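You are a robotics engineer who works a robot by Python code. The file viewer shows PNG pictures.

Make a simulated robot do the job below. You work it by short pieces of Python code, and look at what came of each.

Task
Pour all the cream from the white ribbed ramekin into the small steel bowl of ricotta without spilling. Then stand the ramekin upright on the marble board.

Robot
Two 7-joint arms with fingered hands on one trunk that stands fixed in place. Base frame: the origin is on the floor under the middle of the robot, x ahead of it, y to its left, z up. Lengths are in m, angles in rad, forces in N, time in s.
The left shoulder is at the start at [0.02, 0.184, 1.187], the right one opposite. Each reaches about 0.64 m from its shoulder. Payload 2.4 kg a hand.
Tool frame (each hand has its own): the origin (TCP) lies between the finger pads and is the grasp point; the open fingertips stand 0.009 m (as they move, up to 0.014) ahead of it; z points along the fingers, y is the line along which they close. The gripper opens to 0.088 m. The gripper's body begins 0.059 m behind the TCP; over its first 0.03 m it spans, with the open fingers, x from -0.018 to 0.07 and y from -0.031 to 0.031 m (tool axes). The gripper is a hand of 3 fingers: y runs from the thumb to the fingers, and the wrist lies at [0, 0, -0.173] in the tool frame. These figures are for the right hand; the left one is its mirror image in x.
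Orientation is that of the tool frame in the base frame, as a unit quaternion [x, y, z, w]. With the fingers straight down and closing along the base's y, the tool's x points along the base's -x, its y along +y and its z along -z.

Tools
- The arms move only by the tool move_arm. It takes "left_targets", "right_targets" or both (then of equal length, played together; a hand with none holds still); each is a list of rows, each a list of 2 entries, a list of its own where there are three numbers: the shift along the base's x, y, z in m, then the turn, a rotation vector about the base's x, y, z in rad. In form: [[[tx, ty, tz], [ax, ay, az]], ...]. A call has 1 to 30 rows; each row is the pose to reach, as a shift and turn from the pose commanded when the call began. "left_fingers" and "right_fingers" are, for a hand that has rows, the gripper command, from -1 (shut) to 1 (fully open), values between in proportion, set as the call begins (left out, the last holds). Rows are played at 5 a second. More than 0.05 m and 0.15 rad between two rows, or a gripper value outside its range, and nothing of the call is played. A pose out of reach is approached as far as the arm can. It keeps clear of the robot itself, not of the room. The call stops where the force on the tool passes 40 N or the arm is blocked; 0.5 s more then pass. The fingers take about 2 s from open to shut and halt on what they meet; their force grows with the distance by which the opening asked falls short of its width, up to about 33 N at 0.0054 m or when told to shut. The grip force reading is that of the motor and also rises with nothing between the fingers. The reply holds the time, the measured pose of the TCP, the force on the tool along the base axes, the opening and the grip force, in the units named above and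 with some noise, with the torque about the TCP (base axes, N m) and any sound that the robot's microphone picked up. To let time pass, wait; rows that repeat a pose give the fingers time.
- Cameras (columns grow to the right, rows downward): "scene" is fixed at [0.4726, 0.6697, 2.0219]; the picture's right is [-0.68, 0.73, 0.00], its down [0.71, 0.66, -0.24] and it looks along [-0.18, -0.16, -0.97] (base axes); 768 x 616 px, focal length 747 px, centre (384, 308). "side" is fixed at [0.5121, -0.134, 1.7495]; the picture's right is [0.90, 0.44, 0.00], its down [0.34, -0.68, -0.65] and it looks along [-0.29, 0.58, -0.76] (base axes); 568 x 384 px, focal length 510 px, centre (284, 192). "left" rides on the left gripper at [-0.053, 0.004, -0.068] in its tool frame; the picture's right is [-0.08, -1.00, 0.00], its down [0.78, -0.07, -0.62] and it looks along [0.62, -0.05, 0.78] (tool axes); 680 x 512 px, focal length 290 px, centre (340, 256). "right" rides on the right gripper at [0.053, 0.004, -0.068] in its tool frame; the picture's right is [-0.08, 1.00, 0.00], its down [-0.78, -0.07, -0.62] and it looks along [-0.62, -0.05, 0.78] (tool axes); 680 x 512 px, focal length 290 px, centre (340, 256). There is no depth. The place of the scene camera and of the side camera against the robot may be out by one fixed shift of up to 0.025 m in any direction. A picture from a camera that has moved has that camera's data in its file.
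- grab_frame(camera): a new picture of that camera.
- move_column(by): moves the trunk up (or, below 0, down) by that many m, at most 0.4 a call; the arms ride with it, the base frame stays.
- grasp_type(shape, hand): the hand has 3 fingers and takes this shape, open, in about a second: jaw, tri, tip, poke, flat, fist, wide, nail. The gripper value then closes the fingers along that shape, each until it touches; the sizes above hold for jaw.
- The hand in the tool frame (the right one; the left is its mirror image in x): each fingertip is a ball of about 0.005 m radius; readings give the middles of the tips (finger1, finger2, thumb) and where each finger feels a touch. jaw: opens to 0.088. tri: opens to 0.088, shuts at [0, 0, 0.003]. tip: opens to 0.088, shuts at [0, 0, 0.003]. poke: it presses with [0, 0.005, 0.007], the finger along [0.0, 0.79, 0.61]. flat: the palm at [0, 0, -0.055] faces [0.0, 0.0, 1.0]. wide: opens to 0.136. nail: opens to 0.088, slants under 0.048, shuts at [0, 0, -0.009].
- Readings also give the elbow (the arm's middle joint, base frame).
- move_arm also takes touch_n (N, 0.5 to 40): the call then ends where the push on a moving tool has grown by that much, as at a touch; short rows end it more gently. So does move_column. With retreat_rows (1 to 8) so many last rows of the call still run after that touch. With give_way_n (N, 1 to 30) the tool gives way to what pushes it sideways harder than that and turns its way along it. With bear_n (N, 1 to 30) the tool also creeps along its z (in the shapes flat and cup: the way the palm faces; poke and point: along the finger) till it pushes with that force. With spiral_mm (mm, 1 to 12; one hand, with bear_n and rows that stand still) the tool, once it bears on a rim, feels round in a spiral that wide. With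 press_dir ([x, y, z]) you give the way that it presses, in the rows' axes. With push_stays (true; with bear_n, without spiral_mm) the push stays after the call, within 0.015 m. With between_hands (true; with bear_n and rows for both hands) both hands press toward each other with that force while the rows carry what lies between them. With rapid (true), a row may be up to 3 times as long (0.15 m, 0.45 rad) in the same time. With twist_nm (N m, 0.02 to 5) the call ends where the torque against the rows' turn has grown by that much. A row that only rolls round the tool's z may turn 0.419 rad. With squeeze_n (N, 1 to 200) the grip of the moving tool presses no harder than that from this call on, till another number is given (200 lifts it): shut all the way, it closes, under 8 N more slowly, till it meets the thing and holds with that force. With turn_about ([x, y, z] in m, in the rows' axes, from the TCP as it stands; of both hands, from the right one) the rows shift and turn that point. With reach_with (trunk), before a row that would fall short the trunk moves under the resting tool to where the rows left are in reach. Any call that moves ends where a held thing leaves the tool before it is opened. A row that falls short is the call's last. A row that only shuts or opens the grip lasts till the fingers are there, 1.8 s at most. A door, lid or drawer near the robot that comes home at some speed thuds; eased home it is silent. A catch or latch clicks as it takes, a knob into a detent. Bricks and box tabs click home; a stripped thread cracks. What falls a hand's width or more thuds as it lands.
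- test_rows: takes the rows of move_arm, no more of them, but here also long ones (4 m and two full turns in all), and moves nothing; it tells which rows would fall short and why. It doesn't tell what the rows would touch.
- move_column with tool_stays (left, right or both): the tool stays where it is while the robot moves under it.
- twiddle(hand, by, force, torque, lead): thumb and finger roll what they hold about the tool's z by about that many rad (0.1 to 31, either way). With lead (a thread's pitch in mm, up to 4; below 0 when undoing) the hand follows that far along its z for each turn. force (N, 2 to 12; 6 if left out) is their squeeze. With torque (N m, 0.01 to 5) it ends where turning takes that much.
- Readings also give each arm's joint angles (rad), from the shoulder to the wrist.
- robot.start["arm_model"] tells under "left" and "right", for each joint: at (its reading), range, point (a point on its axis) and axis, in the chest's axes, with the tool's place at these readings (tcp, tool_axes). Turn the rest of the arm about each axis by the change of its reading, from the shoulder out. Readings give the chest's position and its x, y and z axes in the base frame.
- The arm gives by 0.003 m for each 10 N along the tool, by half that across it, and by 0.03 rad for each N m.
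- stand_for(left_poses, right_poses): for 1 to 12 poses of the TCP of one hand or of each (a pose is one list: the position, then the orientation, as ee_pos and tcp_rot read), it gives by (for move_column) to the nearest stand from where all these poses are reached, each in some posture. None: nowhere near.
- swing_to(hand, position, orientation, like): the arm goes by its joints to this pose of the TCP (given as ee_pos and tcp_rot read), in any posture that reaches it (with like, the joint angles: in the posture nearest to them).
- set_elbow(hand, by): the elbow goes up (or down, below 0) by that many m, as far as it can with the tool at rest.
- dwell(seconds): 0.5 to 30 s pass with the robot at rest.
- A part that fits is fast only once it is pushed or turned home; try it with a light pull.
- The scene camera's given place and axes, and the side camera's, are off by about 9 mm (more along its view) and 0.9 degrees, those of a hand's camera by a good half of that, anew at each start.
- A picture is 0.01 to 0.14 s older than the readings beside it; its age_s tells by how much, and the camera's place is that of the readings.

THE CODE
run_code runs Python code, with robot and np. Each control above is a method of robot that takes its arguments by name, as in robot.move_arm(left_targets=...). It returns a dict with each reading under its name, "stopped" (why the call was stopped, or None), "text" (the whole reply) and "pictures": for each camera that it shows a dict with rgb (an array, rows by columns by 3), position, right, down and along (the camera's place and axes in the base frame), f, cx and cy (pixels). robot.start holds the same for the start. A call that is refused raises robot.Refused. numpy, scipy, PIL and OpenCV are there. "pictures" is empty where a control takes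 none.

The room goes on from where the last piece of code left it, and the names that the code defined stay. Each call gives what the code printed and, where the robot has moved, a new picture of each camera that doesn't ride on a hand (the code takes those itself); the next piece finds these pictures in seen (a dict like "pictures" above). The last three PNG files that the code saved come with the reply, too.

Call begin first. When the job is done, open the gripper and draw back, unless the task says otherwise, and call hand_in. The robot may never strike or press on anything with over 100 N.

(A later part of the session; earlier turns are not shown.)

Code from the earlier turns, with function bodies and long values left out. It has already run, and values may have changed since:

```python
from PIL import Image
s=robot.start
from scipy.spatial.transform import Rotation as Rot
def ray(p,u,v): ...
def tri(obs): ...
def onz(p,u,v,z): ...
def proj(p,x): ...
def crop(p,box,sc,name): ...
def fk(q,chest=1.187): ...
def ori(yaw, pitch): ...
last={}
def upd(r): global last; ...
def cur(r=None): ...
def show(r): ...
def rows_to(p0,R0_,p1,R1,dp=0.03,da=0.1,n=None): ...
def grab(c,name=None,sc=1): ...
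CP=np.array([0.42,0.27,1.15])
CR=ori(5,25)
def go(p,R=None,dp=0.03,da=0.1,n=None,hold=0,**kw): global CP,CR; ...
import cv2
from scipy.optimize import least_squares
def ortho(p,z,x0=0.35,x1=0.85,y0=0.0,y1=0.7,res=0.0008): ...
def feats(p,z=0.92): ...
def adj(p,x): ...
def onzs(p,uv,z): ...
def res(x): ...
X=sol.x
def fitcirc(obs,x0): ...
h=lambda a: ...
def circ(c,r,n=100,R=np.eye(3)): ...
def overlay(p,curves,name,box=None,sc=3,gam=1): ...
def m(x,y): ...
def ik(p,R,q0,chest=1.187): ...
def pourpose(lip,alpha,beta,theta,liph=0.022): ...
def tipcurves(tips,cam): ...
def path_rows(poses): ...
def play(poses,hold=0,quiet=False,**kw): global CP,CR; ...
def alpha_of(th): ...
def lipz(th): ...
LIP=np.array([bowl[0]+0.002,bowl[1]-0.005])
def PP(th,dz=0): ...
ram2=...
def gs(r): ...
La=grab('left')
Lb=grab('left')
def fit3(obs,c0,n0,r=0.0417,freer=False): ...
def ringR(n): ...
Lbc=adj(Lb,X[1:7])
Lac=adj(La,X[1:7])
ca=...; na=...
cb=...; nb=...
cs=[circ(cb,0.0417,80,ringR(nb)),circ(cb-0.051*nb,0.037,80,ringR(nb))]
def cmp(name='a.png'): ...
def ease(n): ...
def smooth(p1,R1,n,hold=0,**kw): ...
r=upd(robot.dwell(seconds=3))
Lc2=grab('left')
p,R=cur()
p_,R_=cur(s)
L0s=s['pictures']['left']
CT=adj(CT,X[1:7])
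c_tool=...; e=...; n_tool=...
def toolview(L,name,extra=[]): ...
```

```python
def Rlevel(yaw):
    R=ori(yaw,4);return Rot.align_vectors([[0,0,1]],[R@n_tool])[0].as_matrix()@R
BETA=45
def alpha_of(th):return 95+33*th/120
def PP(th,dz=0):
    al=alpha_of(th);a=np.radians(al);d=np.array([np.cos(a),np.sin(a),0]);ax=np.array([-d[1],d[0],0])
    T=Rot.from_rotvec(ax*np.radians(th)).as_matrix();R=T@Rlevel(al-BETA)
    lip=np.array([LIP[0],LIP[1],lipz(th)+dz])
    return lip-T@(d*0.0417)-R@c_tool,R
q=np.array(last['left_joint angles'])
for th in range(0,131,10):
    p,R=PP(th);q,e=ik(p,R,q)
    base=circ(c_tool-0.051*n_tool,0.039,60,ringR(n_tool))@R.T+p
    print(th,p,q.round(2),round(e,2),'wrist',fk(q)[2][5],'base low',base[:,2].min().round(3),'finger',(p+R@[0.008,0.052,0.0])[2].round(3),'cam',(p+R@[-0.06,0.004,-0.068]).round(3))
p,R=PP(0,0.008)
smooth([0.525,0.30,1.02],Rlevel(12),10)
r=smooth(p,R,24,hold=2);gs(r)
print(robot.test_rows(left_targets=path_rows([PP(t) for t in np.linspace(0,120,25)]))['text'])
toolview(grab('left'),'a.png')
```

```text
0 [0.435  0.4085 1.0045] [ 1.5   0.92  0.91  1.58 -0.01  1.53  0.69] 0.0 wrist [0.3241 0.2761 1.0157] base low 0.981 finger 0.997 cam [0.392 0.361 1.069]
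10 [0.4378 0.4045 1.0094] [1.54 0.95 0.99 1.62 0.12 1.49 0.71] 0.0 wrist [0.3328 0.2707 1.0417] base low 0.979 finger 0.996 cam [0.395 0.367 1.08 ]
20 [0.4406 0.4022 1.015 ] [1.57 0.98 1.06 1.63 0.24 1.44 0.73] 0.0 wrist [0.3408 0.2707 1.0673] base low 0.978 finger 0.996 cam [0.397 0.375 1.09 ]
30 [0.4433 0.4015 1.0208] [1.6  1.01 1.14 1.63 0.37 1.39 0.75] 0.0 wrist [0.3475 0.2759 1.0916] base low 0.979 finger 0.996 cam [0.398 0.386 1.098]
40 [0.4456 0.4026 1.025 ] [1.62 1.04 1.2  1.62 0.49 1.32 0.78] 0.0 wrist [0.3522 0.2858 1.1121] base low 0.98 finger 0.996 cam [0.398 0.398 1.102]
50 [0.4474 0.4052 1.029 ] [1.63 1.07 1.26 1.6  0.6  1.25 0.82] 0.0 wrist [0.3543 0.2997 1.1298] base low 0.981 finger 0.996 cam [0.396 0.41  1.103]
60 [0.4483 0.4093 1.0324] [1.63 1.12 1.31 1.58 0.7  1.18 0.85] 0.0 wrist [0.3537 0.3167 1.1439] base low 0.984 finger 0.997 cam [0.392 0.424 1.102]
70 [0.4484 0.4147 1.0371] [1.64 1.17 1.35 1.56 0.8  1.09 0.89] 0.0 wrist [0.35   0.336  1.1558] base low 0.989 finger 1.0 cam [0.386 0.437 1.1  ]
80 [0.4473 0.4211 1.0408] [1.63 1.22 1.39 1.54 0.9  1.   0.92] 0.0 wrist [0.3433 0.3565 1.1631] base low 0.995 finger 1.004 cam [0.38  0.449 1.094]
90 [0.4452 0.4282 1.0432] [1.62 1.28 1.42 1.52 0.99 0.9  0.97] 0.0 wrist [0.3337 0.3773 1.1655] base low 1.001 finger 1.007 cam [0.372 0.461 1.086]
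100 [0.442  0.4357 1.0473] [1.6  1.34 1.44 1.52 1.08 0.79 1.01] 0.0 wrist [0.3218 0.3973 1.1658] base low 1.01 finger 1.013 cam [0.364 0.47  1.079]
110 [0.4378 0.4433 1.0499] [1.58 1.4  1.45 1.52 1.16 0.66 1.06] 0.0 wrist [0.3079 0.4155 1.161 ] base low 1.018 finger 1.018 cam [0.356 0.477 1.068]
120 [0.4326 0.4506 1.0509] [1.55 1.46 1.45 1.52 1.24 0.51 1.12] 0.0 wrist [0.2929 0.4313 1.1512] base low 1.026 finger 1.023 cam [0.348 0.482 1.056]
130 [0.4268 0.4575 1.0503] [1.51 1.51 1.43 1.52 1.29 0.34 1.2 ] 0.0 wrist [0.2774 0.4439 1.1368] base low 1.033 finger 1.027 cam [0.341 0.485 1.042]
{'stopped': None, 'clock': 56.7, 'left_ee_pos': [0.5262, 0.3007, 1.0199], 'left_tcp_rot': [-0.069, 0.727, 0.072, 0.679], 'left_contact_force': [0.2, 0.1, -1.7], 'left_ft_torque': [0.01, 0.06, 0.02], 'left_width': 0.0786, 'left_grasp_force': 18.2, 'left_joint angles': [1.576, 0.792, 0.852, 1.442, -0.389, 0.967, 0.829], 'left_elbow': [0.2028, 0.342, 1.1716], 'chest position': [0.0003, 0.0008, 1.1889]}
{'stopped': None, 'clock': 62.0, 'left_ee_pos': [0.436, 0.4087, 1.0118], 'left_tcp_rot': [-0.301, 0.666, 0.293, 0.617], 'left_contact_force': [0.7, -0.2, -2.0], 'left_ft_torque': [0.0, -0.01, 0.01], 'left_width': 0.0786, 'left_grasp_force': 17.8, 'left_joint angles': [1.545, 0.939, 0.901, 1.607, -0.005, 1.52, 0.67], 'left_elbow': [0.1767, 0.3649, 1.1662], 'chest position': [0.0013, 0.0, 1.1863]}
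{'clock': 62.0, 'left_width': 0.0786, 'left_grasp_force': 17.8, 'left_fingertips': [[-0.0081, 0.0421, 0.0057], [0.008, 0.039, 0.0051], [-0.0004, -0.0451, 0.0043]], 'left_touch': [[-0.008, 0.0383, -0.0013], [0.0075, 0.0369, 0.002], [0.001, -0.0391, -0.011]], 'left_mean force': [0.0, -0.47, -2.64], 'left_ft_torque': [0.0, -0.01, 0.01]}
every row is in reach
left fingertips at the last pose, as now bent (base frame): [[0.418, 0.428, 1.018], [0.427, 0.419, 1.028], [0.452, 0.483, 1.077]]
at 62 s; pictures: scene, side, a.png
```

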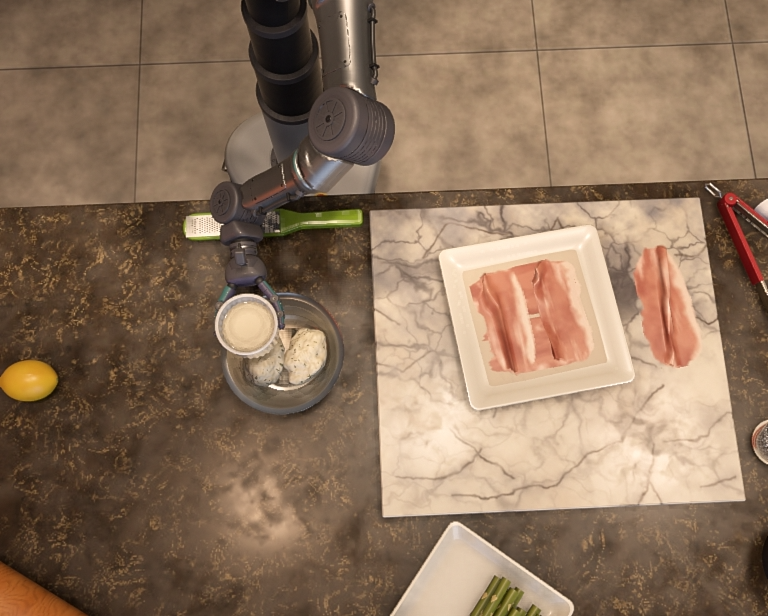

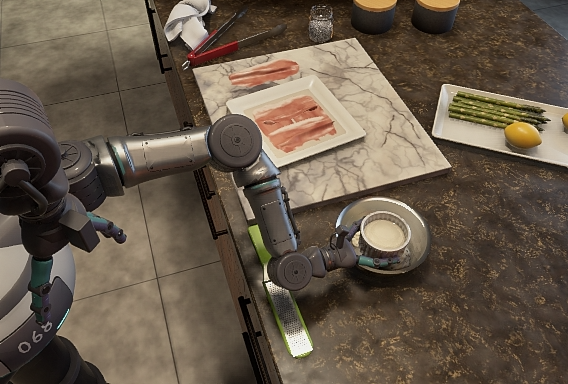

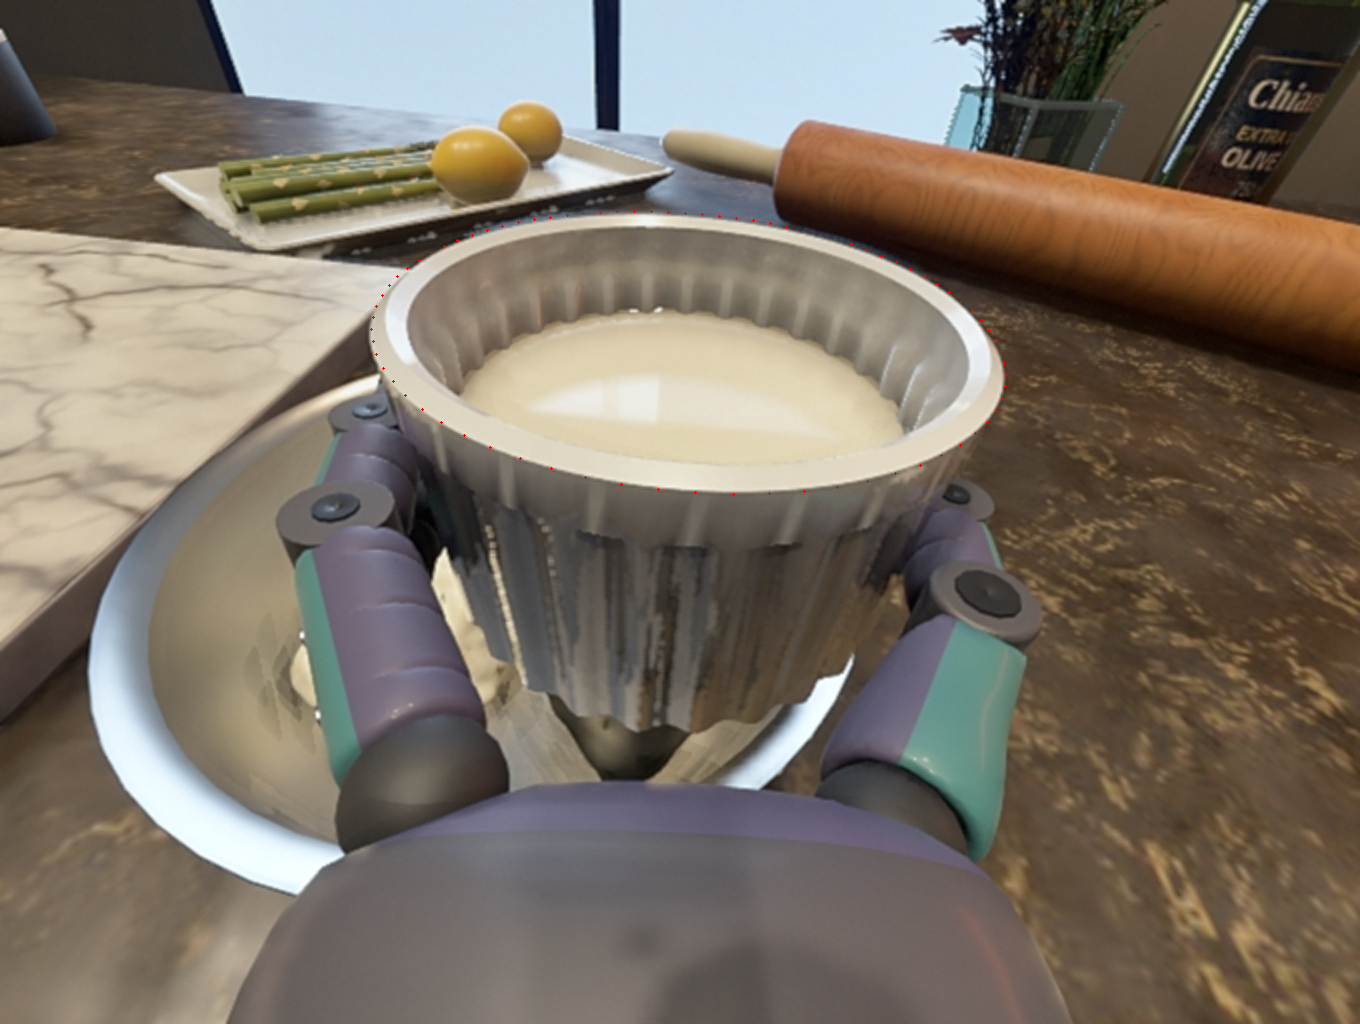

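```python
r=play([PP(21*u,0.008*(1-u)) for u in ease(16)],hold=2);gs(r)
def views(th):
    toolview(grab('left'),'a.png')
    a=Image.fromarray(grab('scene')['rgb']).crop((195,265,375,435)).resize((720,680),Image.BICUBIC)
    b=Image.fromarray(grab('side')['rgb']).crop((300,160,460,311)).resize((720,680),Image.BICUBIC)
    Image.fromarray(np.hstack([a,b])).save('b.png')
views(21)
```

```text
{'stopped': None, 'clock': 65.8, 'left_ee_pos': [0.442, 0.404, 1.0156], 'left_tcp_rot': [-0.449, 0.675, 0.191, 0.553], 'left_contact_force': [-0.2, -0.2, -2.4], 'left_ft_torque': [-0.03, 0.03, -0.03], 'left_width': 0.0787, 'left_grasp_force': 18.0, 'left_joint angles': [1.595, 0.979, 1.049, 1.637, 0.265, 1.426, 0.737], 'left_elbow': [0.1734, 0.37, 1.1762], 'chest position': [0.0014, 0.0, 1.1863]}
{'clock': 65.8, 'left_width': 0.0787, 'left_grasp_force': 18.0, 'left_fingertips': [[-0.0081, 0.0421, 0.0057], [0.008, 0.039, 0.0051], [-0.0004, -0.0451, 0.0043]], 'left_touch': [[-0.0076, 0.0393, -0.0012], [0.0067, 0.0376, 0.002], [-0.0004, -0.0389, -0.0104]], 'left_mean force': [-0.26, 0.32, -2.35], 'left_ft_torque': [-0.03, 0.03, -0.03]}
at 66 s; pictures: scene, side, a.png, b.png
```

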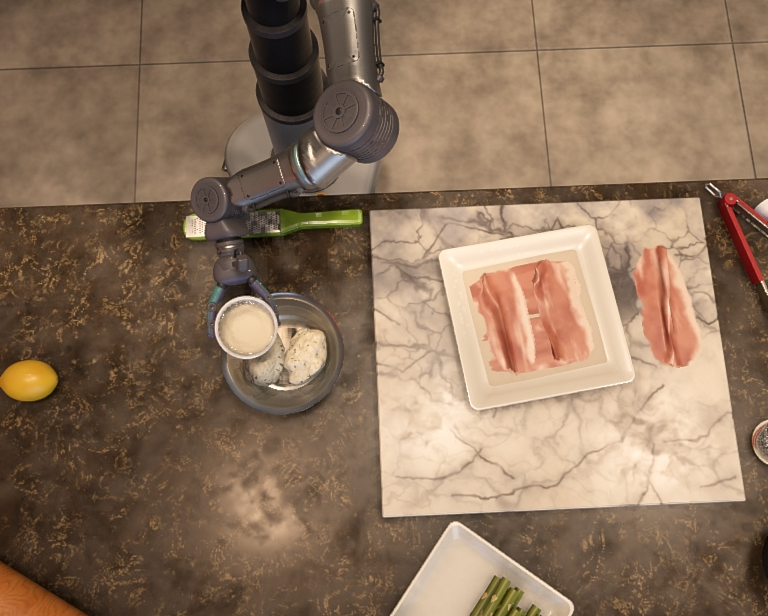

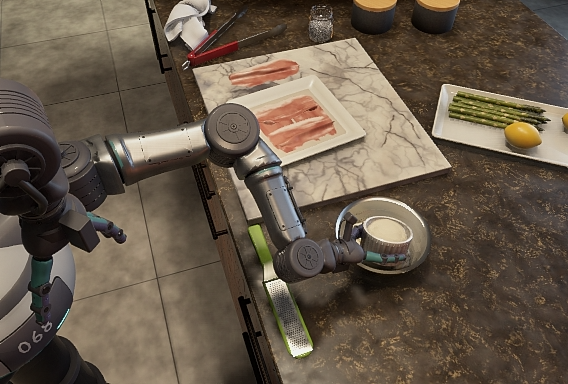

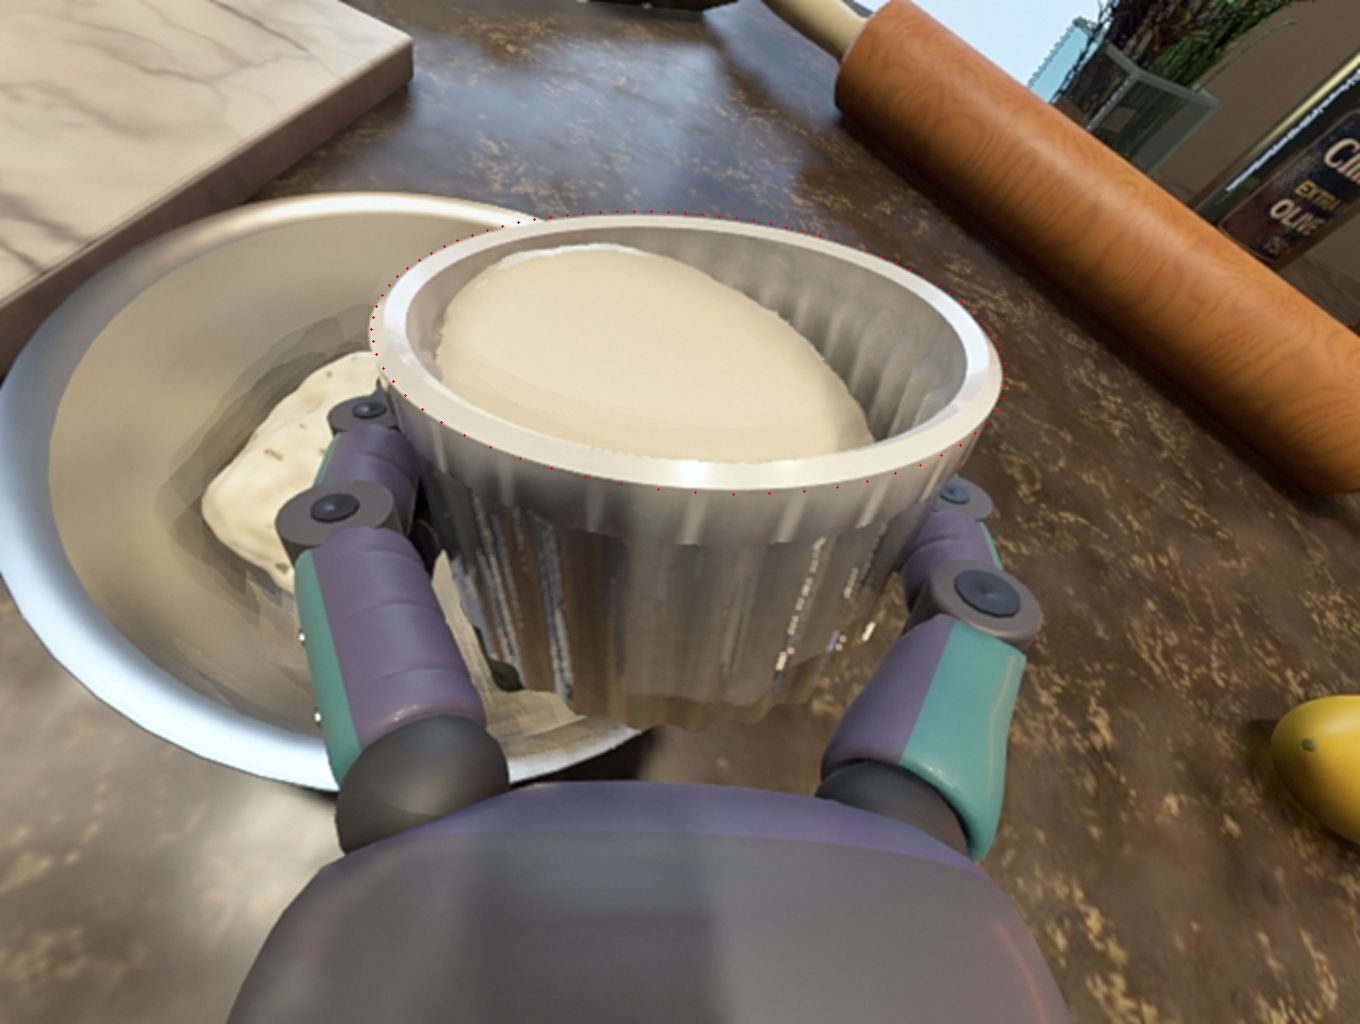

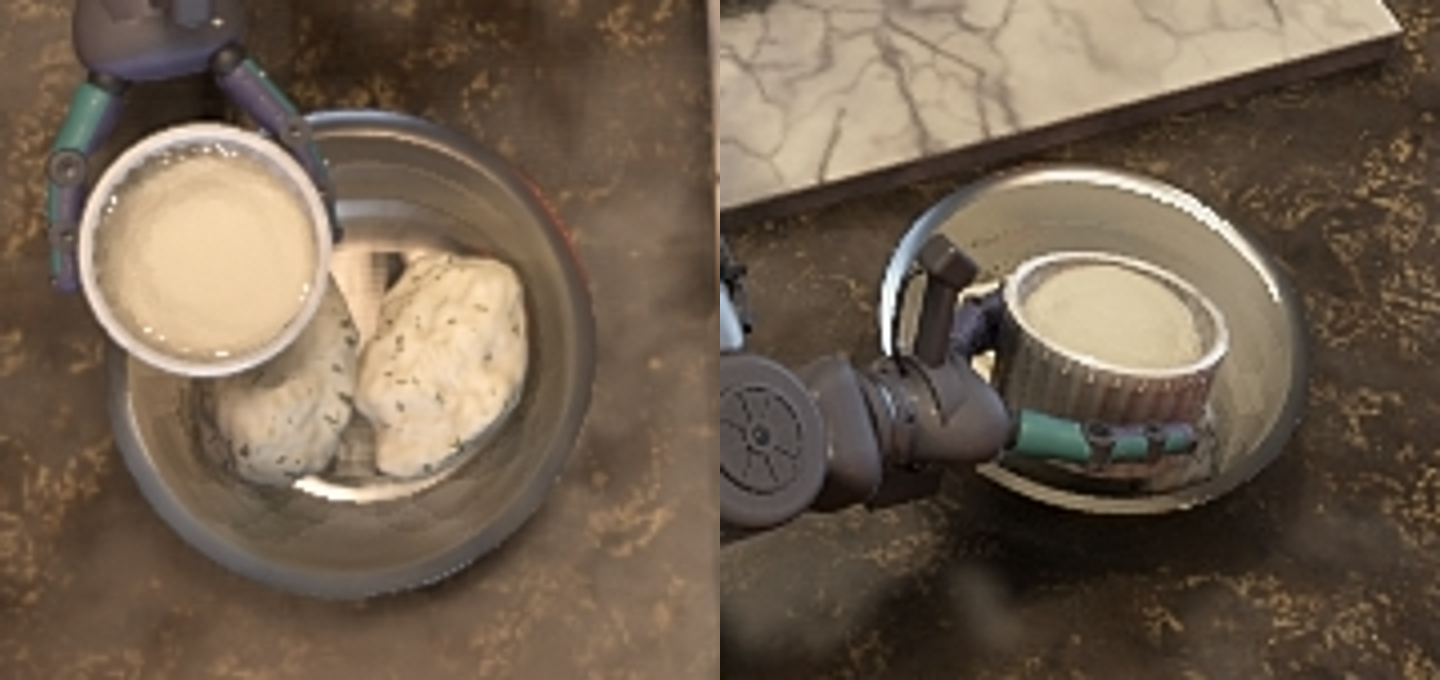

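```python
r=play([PP(t) for t in np.linspace(21,45,19)[1:]]);gs(r)
views(45)
```

```text
{'stopped': None, 'clock': 70.4, 'left_ee_pos': [0.4468, 0.4039, 1.027], 'left_tcp_rot': [-0.597, 0.644, 0.06, 0.474], 'left_contact_force': [-0.1, 0.2, -2.5], 'left_ft_torque': [0.01, -0.01, -0.02], 'left_width': 0.079, 'left_grasp_force': 18.7, 'left_joint angles': [1.651, 1.051, 1.192, 1.613, 0.552, 1.286, 0.81], 'left_elbow': [0.1604, 0.3786, 1.1895], 'chest position': [0.0013, 0.0, 1.1863]}
{'clock': 70.4, 'left_width': 0.079, 'left_grasp_force': 18.7, 'left_fingertips': [[-0.0081, 0.0421, 0.0057], [0.008, 0.039, 0.0051], [-0.0004, -0.0451, 0.0043]], 'left_touch': [[-0.0074, 0.0386, -0.0009], [0.0067, 0.0384, 0.0016], [0.0007, -0.0392, -0.0101]], 'left_mean force': None, 'left_ft_torque': [0.01, -0.01, -0.02]}
at 72 s; pictures: scene, side, a.png, b.png
```

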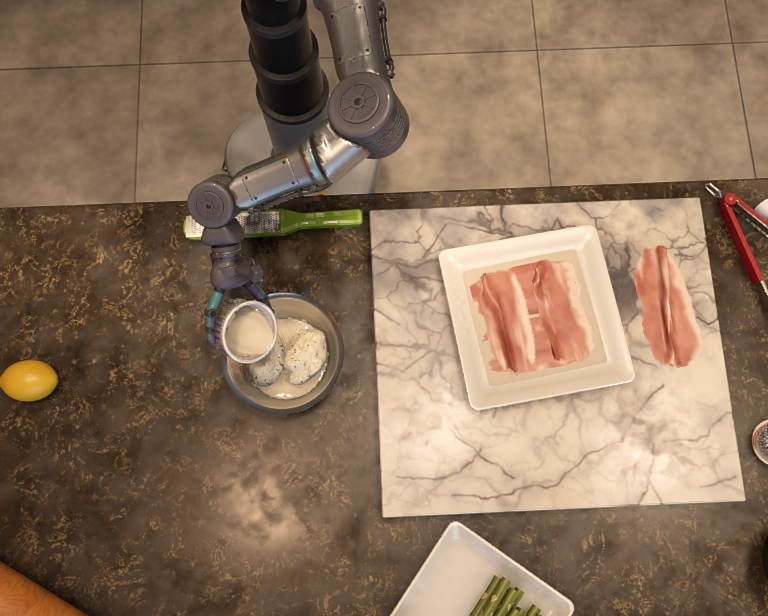

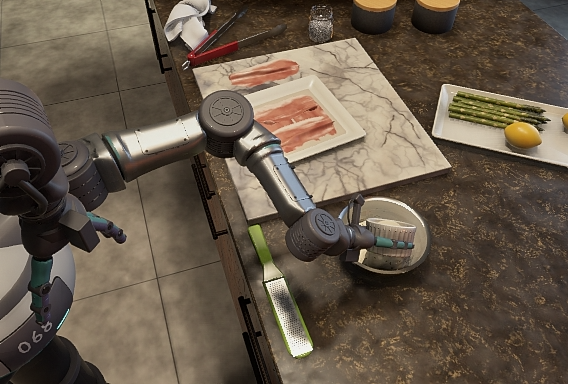

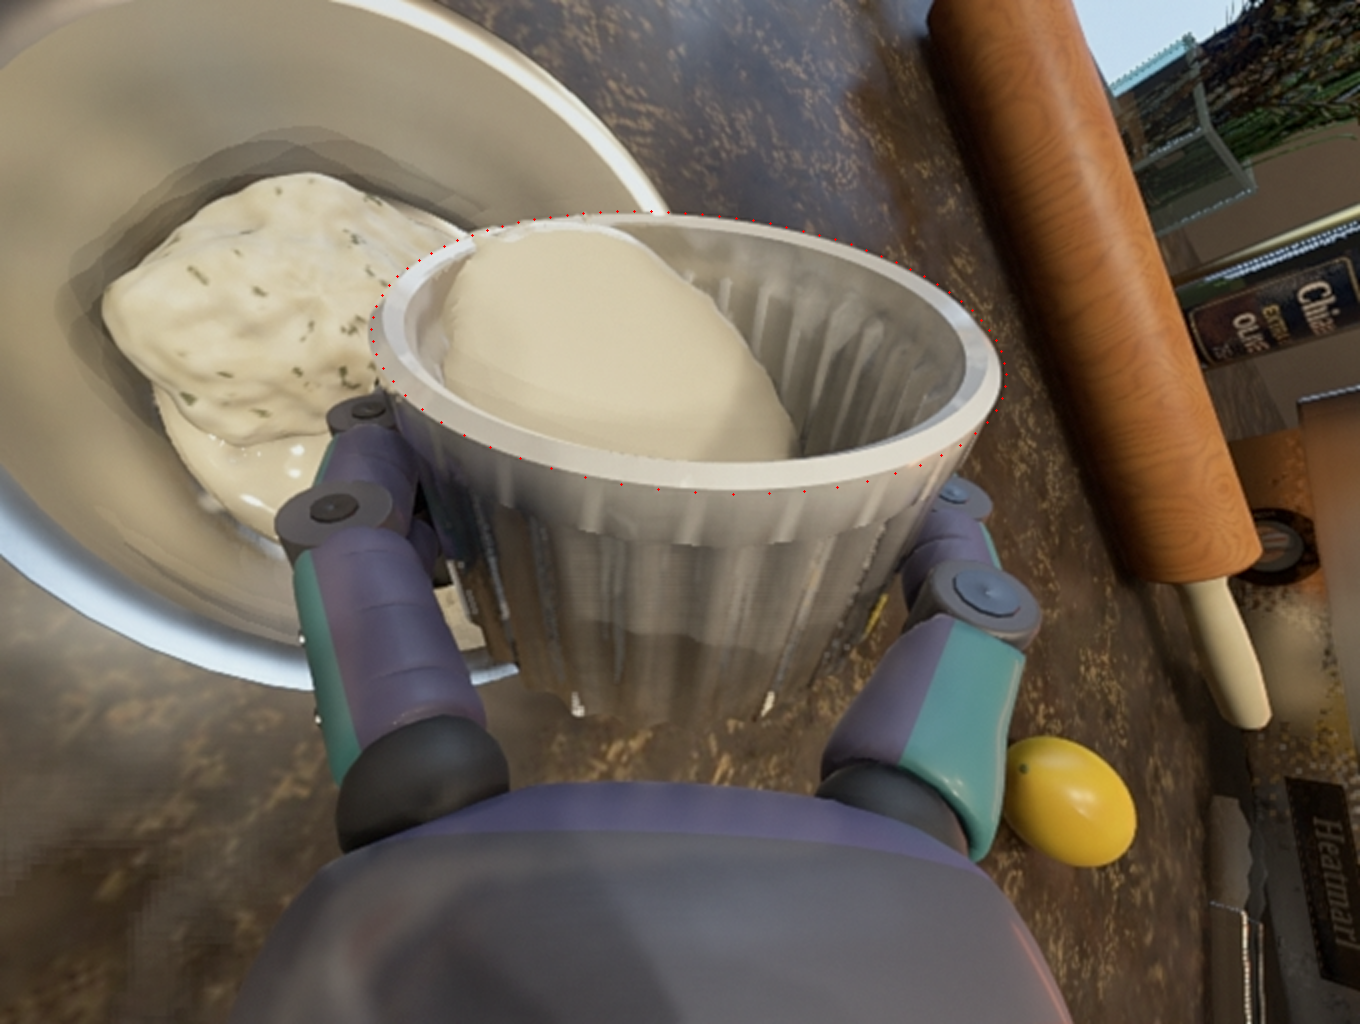

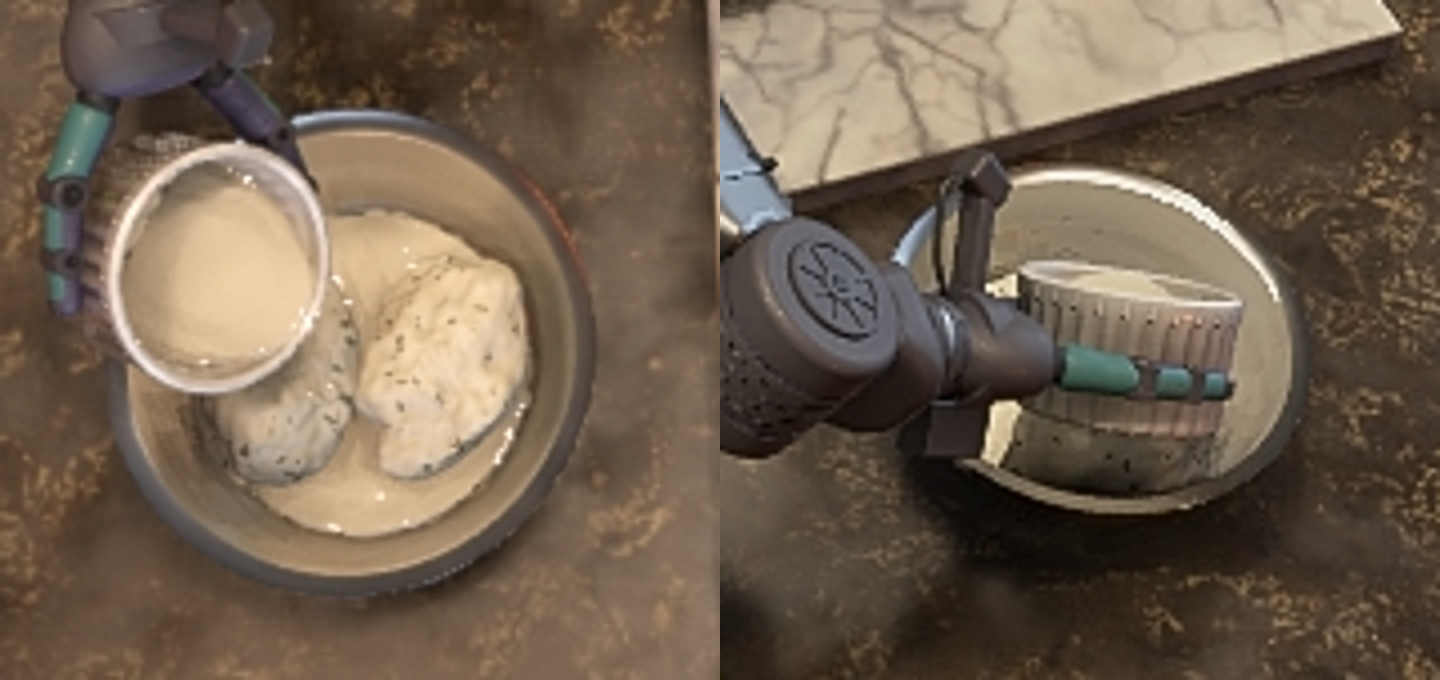

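```python
r=play([PP(t) for t in np.linspace(45,85,28)[1:]]);gs(r)
views(85)
```

```text
{'stopped': None, 'clock': 79.9, 'left_ee_pos': [0.4468, 0.4253, 1.0414], 'left_tcp_rot': [0.774, -0.506, 0.18, -0.335], 'left_contact_force': [0.4, 0.0, -0.7], 'left_ft_torque': [0.04, -0.01, 0.0], 'left_width': 0.079, 'left_grasp_force': 18.1, 'left_joint angles': [1.672, 1.243, 1.351, 1.529, 0.955, 0.946, 0.949], 'left_elbow': [0.1202, 0.4003, 1.1915], 'chest position': [0.0012, 0.0, 1.1863]}
{'clock': 79.9, 'left_width': 0.079, 'left_grasp_force': 18.1, 'left_fingertips': [[-0.0081, 0.0421, 0.0057], [0.008, 0.039, 0.0051], [0.0003, -0.0442, 0.0041]], 'left_touch': [[-0.0076, 0.0383, -0.0013], [0.0079, 0.0375, 0.0013], [0.0003, -0.0389, -0.0104]], 'left_mean force': None, 'left_ft_torque': [0.04, -0.01, 0.0]}
at 81 s; pictures: scene, side, a.png, b.png
```

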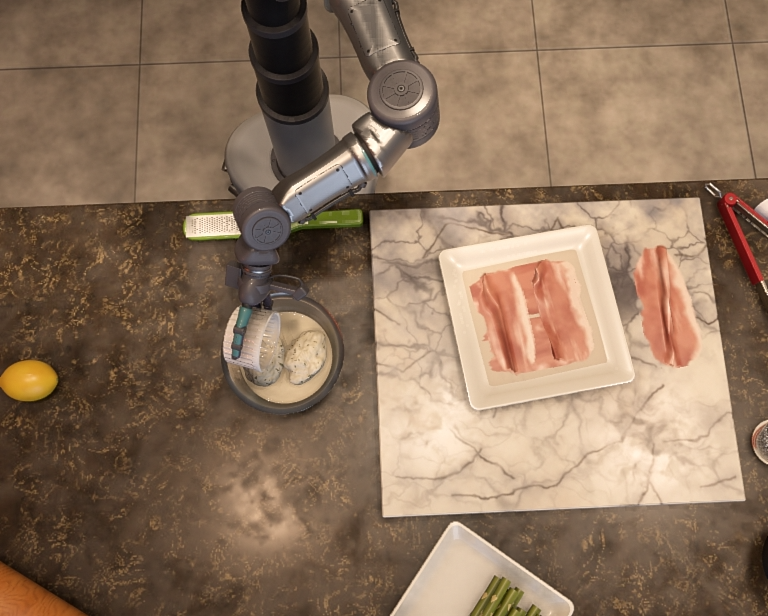

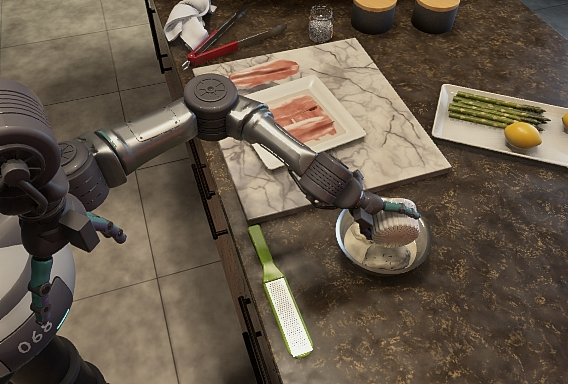

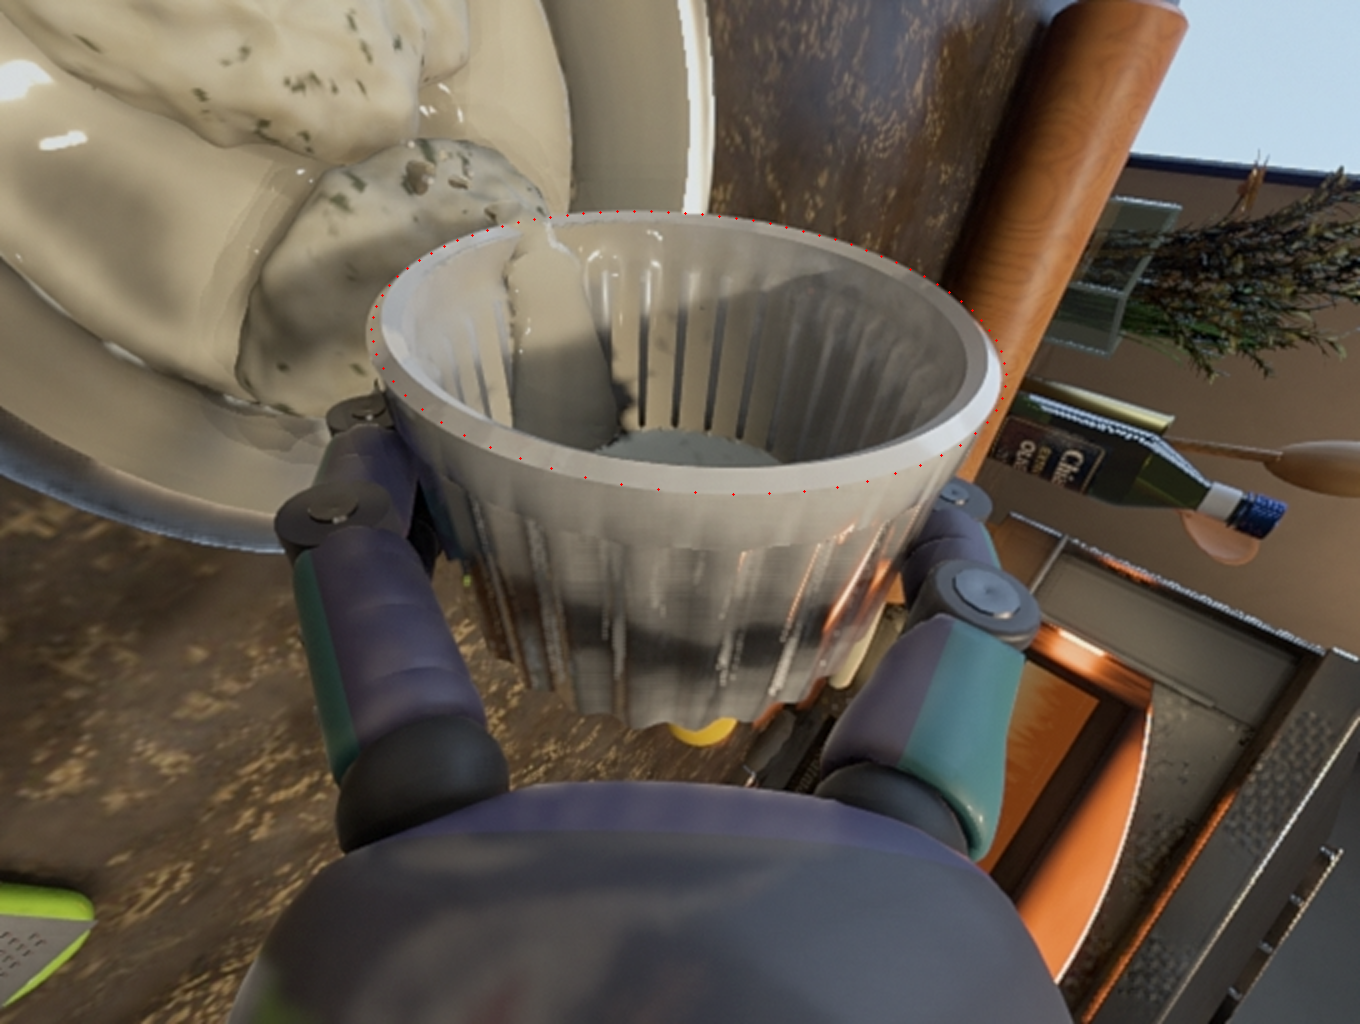

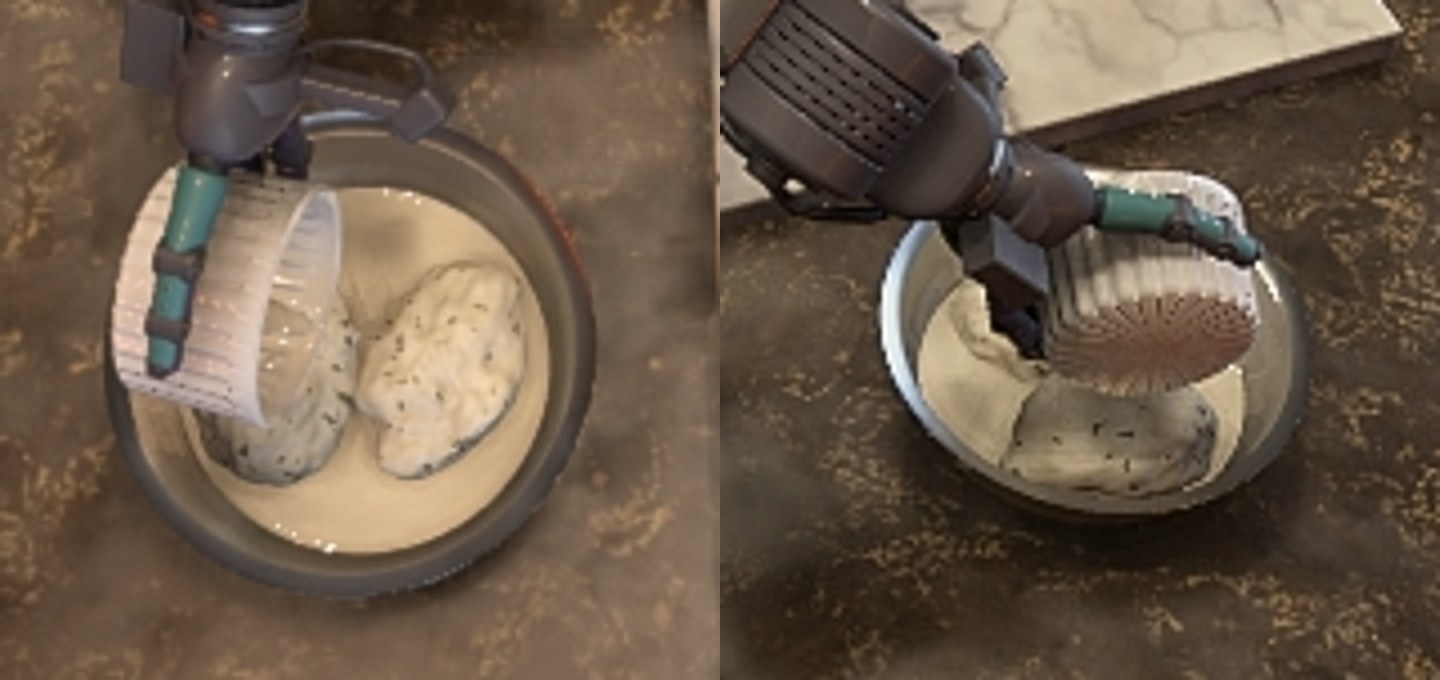

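```python
S85=seen['scene'];D85=seen['side'];P85=cur()
r=play([PP(t) for t in np.linspace(85,122,21)[1:]]);gs(r)
r=upd(robot.dwell(seconds=12));gs(r);show(r)
views(122)
```

```text
{'stopped': None, 'clock': 88.0, 'left_ee_pos': [0.4316, 0.4534, 1.0506], 'left_tcp_rot': [0.83, -0.304, 0.416, -0.216], 'left_contact_force': [-0.1, 0.7, -1.7], 'left_ft_torque': [0.02, 0.03, 0.01], 'left_width': 0.079, 'left_grasp_force': 17.7, 'left_joint angles': [1.604, 1.466, 1.377, 1.52, 1.246, 0.468, 1.145], 'left_elbow': [0.0733, 0.4193, 1.1801], 'chest position': [0.0011, 0.0001, 1.1863]}
{'clock': 88.0, 'left_width': 0.079, 'left_grasp_force': 17.7, 'left_fingertips': [[-0.0081, 0.0421, 0.0057], [0.008, 0.039, 0.0051], [0.0003, -0.0442, 0.0041]], 'left_touch': [[-0.0082, 0.0384, -0.0011], [0.0075, 0.0374, 0.0018], [-0.0005, -0.039, -0.0097]], 'left_mean force': None, 'left_ft_torque': [0.02, 0.03, 0.01]}
{'clock': 100.1, 'left_width': 0.079, 'left_grasp_force': 17.9, 'left_fingertips': [[-0.0081, 0.0421, 0.0057], [0.008, 0.039, 0.0051], [0.0003, -0.0442, 0.0041]], 'left_touch': [[-0.0076, 0.039, -0.0012], [0.0069, 0.0381, 0.0019], [0.0001, -0.0386, -0.0102]], 'left_mean force': [0.02, -0.02, -1.32], 'left_ft_torque': [0.03, 0.02, 0.01]}
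{'stopped': None, 'clock': 100.1, 'left_ee_pos': [0.4317, 0.4534, 1.0507], 'left_tcp_rot': [0.83, -0.304, 0.416, -0.216], 'left_contact_force': [-0.8, 0.7, -1.1], 'left_ft_torque': [0.03, 0.02, 0.01], 'left_width': 0.079, 'left_grasp_force': 17.9, 'left_joint angles': [1.604, 1.466, 1.379, 1.52, 1.246, 0.468, 1.145], 'left_elbow': [0.0733, 0.4193, 1.1801], 'chest position': [0.0012, 0.0, 1.1863]}
at 101 s; pictures: scene, side, a.png, b.png
```

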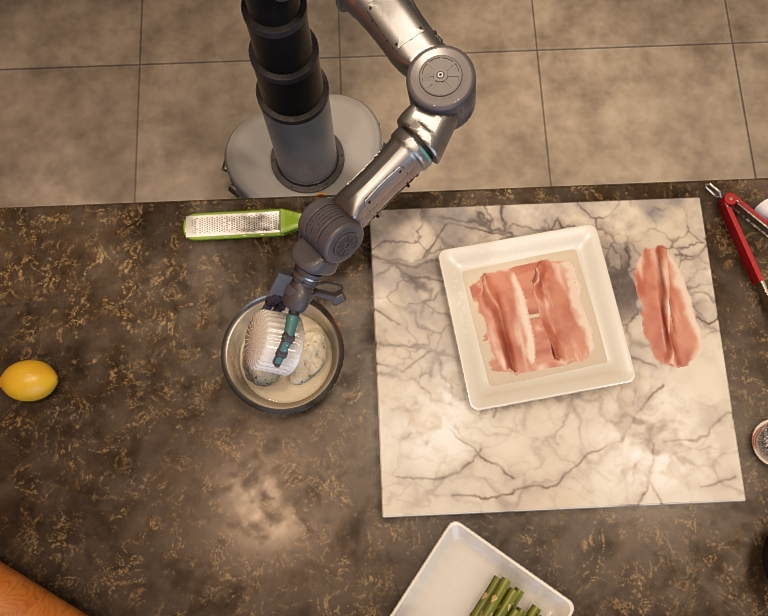

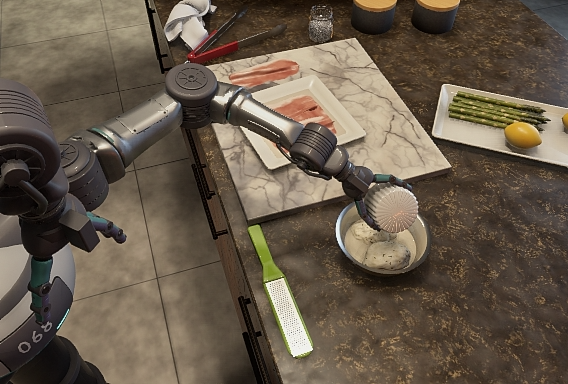

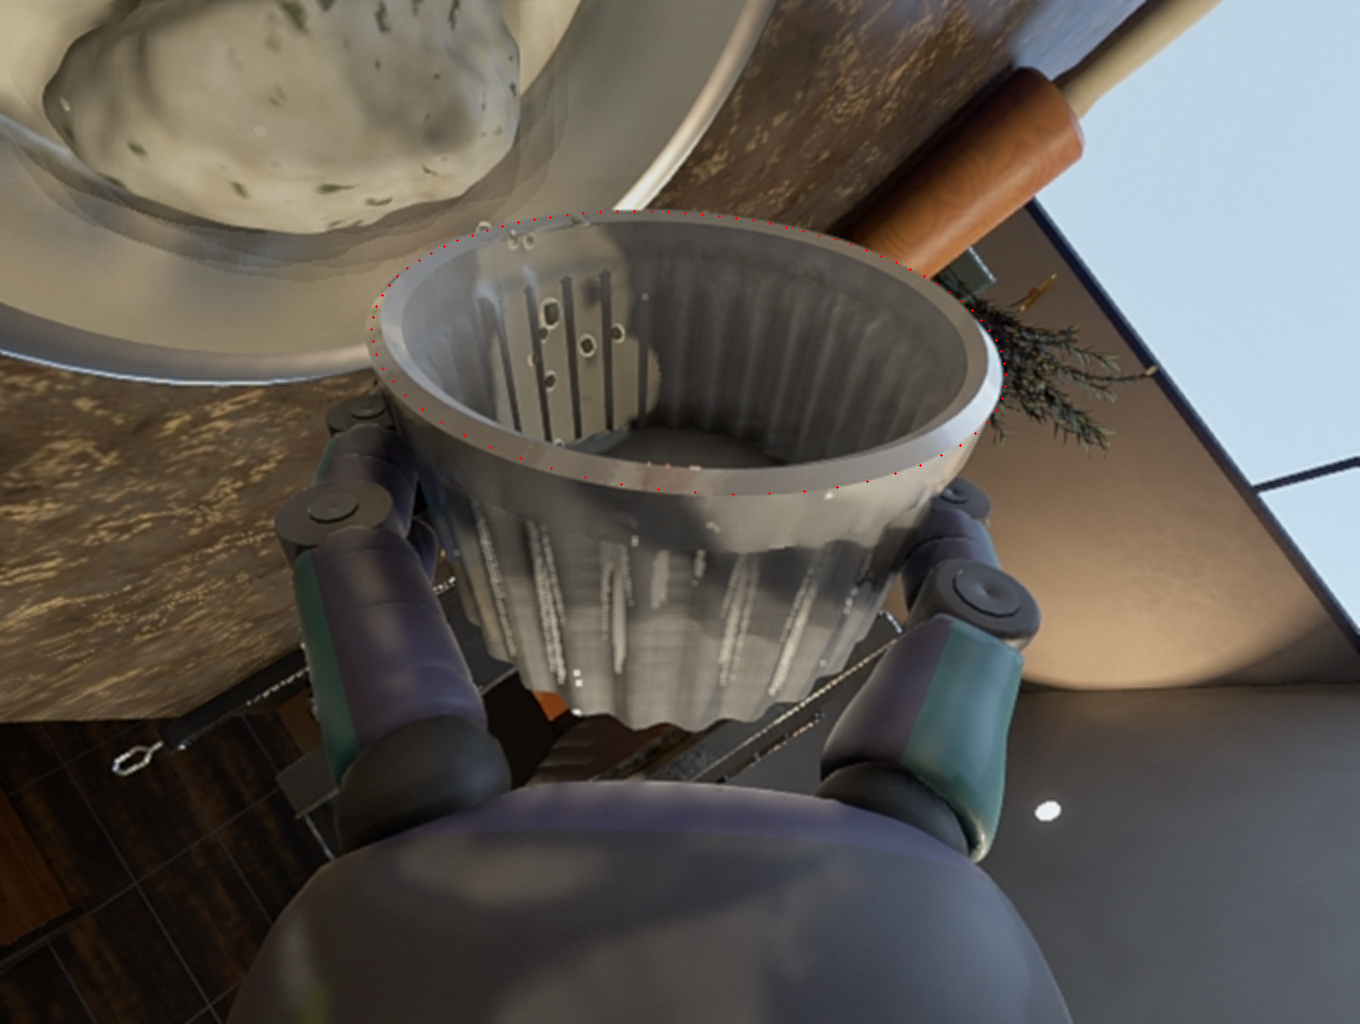

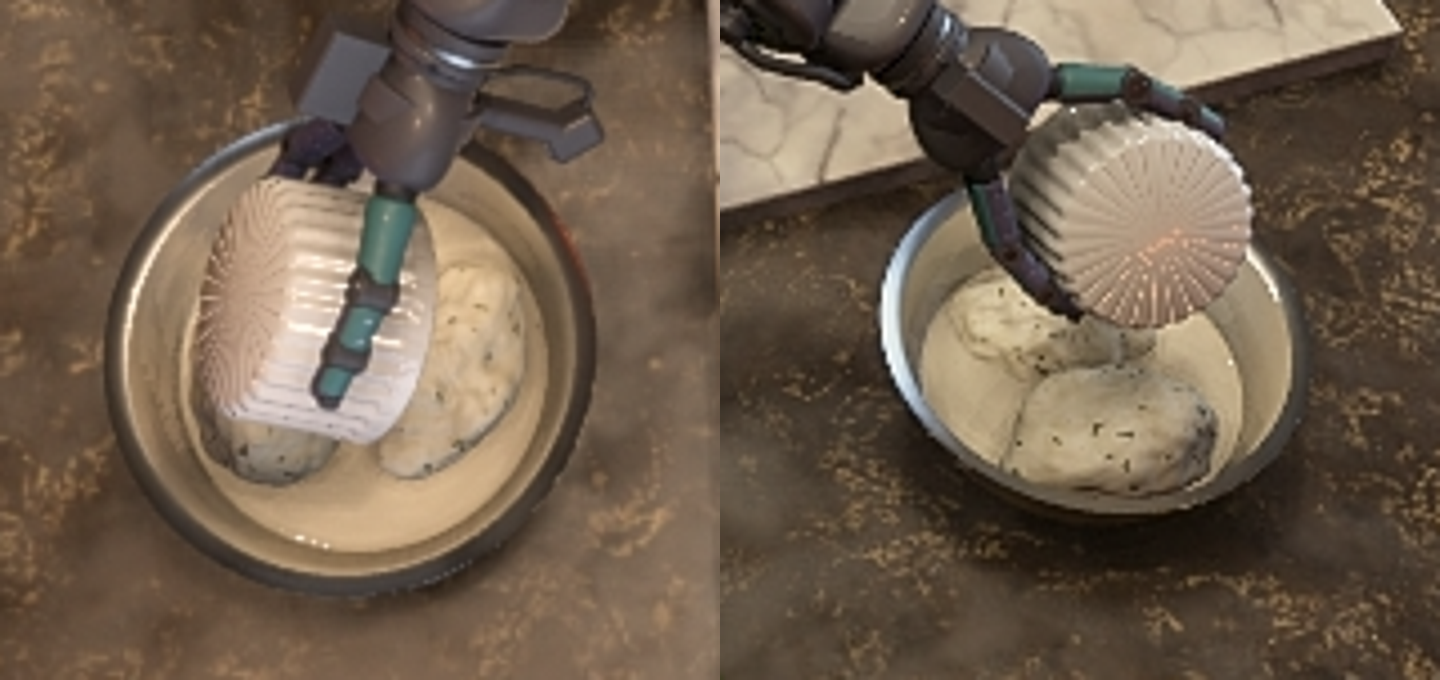

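```python
S122=adj(seen['scene'],X[7:13]);D122=adj(seen['side'],X[13:19]);P122=cur()
r=upd(robot.dwell(seconds=10));gs(r)
Lk=grab('left','c.png',2)
def boxpts(lo,hi):
    out=[]
    for ax in range(3):
        for a in(0,1):
            for b in(0,1):
                for t in np.linspace(0,1,12):
                    u=[0,0,0];u[ax]=t;u[(ax+1)%3]=a;u[(ax+2)%3]=b
                    out.append(np.array(lo)+(np.array(hi)-lo)*u)
    return np.array(out)
B=boxpts([0.018,-0.012,-0.105],[0.04,0.012,-0.068])@P122[1].T+P122[0]
overlay(S122,[B],'a.png',(240,230,360,350),8,0.7)
overlay(D122,[B],'b.png',(300,130,420,250),8,0.7)
r=play([PP(122*(1-u),0.01*u) for u in ease(30)],quiet=True);show(r)
r=upd(robot.dwell(seconds=3));gs(r)
```

```text
{'clock': 113.7, 'left_width': 0.079, 'left_grasp_force': 18.0, 'left_fingertips': [[-0.0081, 0.0421, 0.0057], [0.008, 0.039, 0.0051], [0.0003, -0.0442, 0.0041]], 'left_touch': [[-0.0078, 0.0393, -0.0012], [0.0067, 0.0381, 0.001], [-0.0002, -0.0386, -0.0094]], 'left_mean force': [-0.04, 0.02, -1.44], 'left_ft_torque': [0.03, 0.02, 0.01]}
{'stopped': None, 'clock': 120.2, 'left_ee_pos': [0.4345, 0.4099, 1.0143], 'left_tcp_rot': [-0.306, 0.663, 0.294, 0.616], 'left_contact_force': [0.2, -0.5, -1.0], 'left_ft_torque': [0.0, -0.01, -0.02], 'left_width': 0.079, 'left_grasp_force': 18.2, 'left_joint angles': [1.511, 0.956, 0.958, 1.614, -0.023, 1.531, 0.644], 'left_elbow': [0.1701, 0.3665, 1.1621], 'chest position': [0.0012, -0.0001, 1.1866]}
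{'clock': 123.2, 'left_width': 0.079, 'left_grasp_force': 18.1, 'left_fingertips': [[-0.0081, 0.0421, 0.0057], [0.008, 0.039, 0.0051], [0.0003, -0.0442, 0.0041]], 'left_touch': [[-0.0079, 0.0393, -0.0009], [0.0062, 0.0379, 0.0024], [-0.0002, -0.0387, -0.0096]], 'left_mean force': [-0.09, 0.1, -1.33], 'left_ft_torque': [-0.01, -0.02, 0.02]}
at 123 s; pictures: scene, side, c.png, a.png, b.png
```

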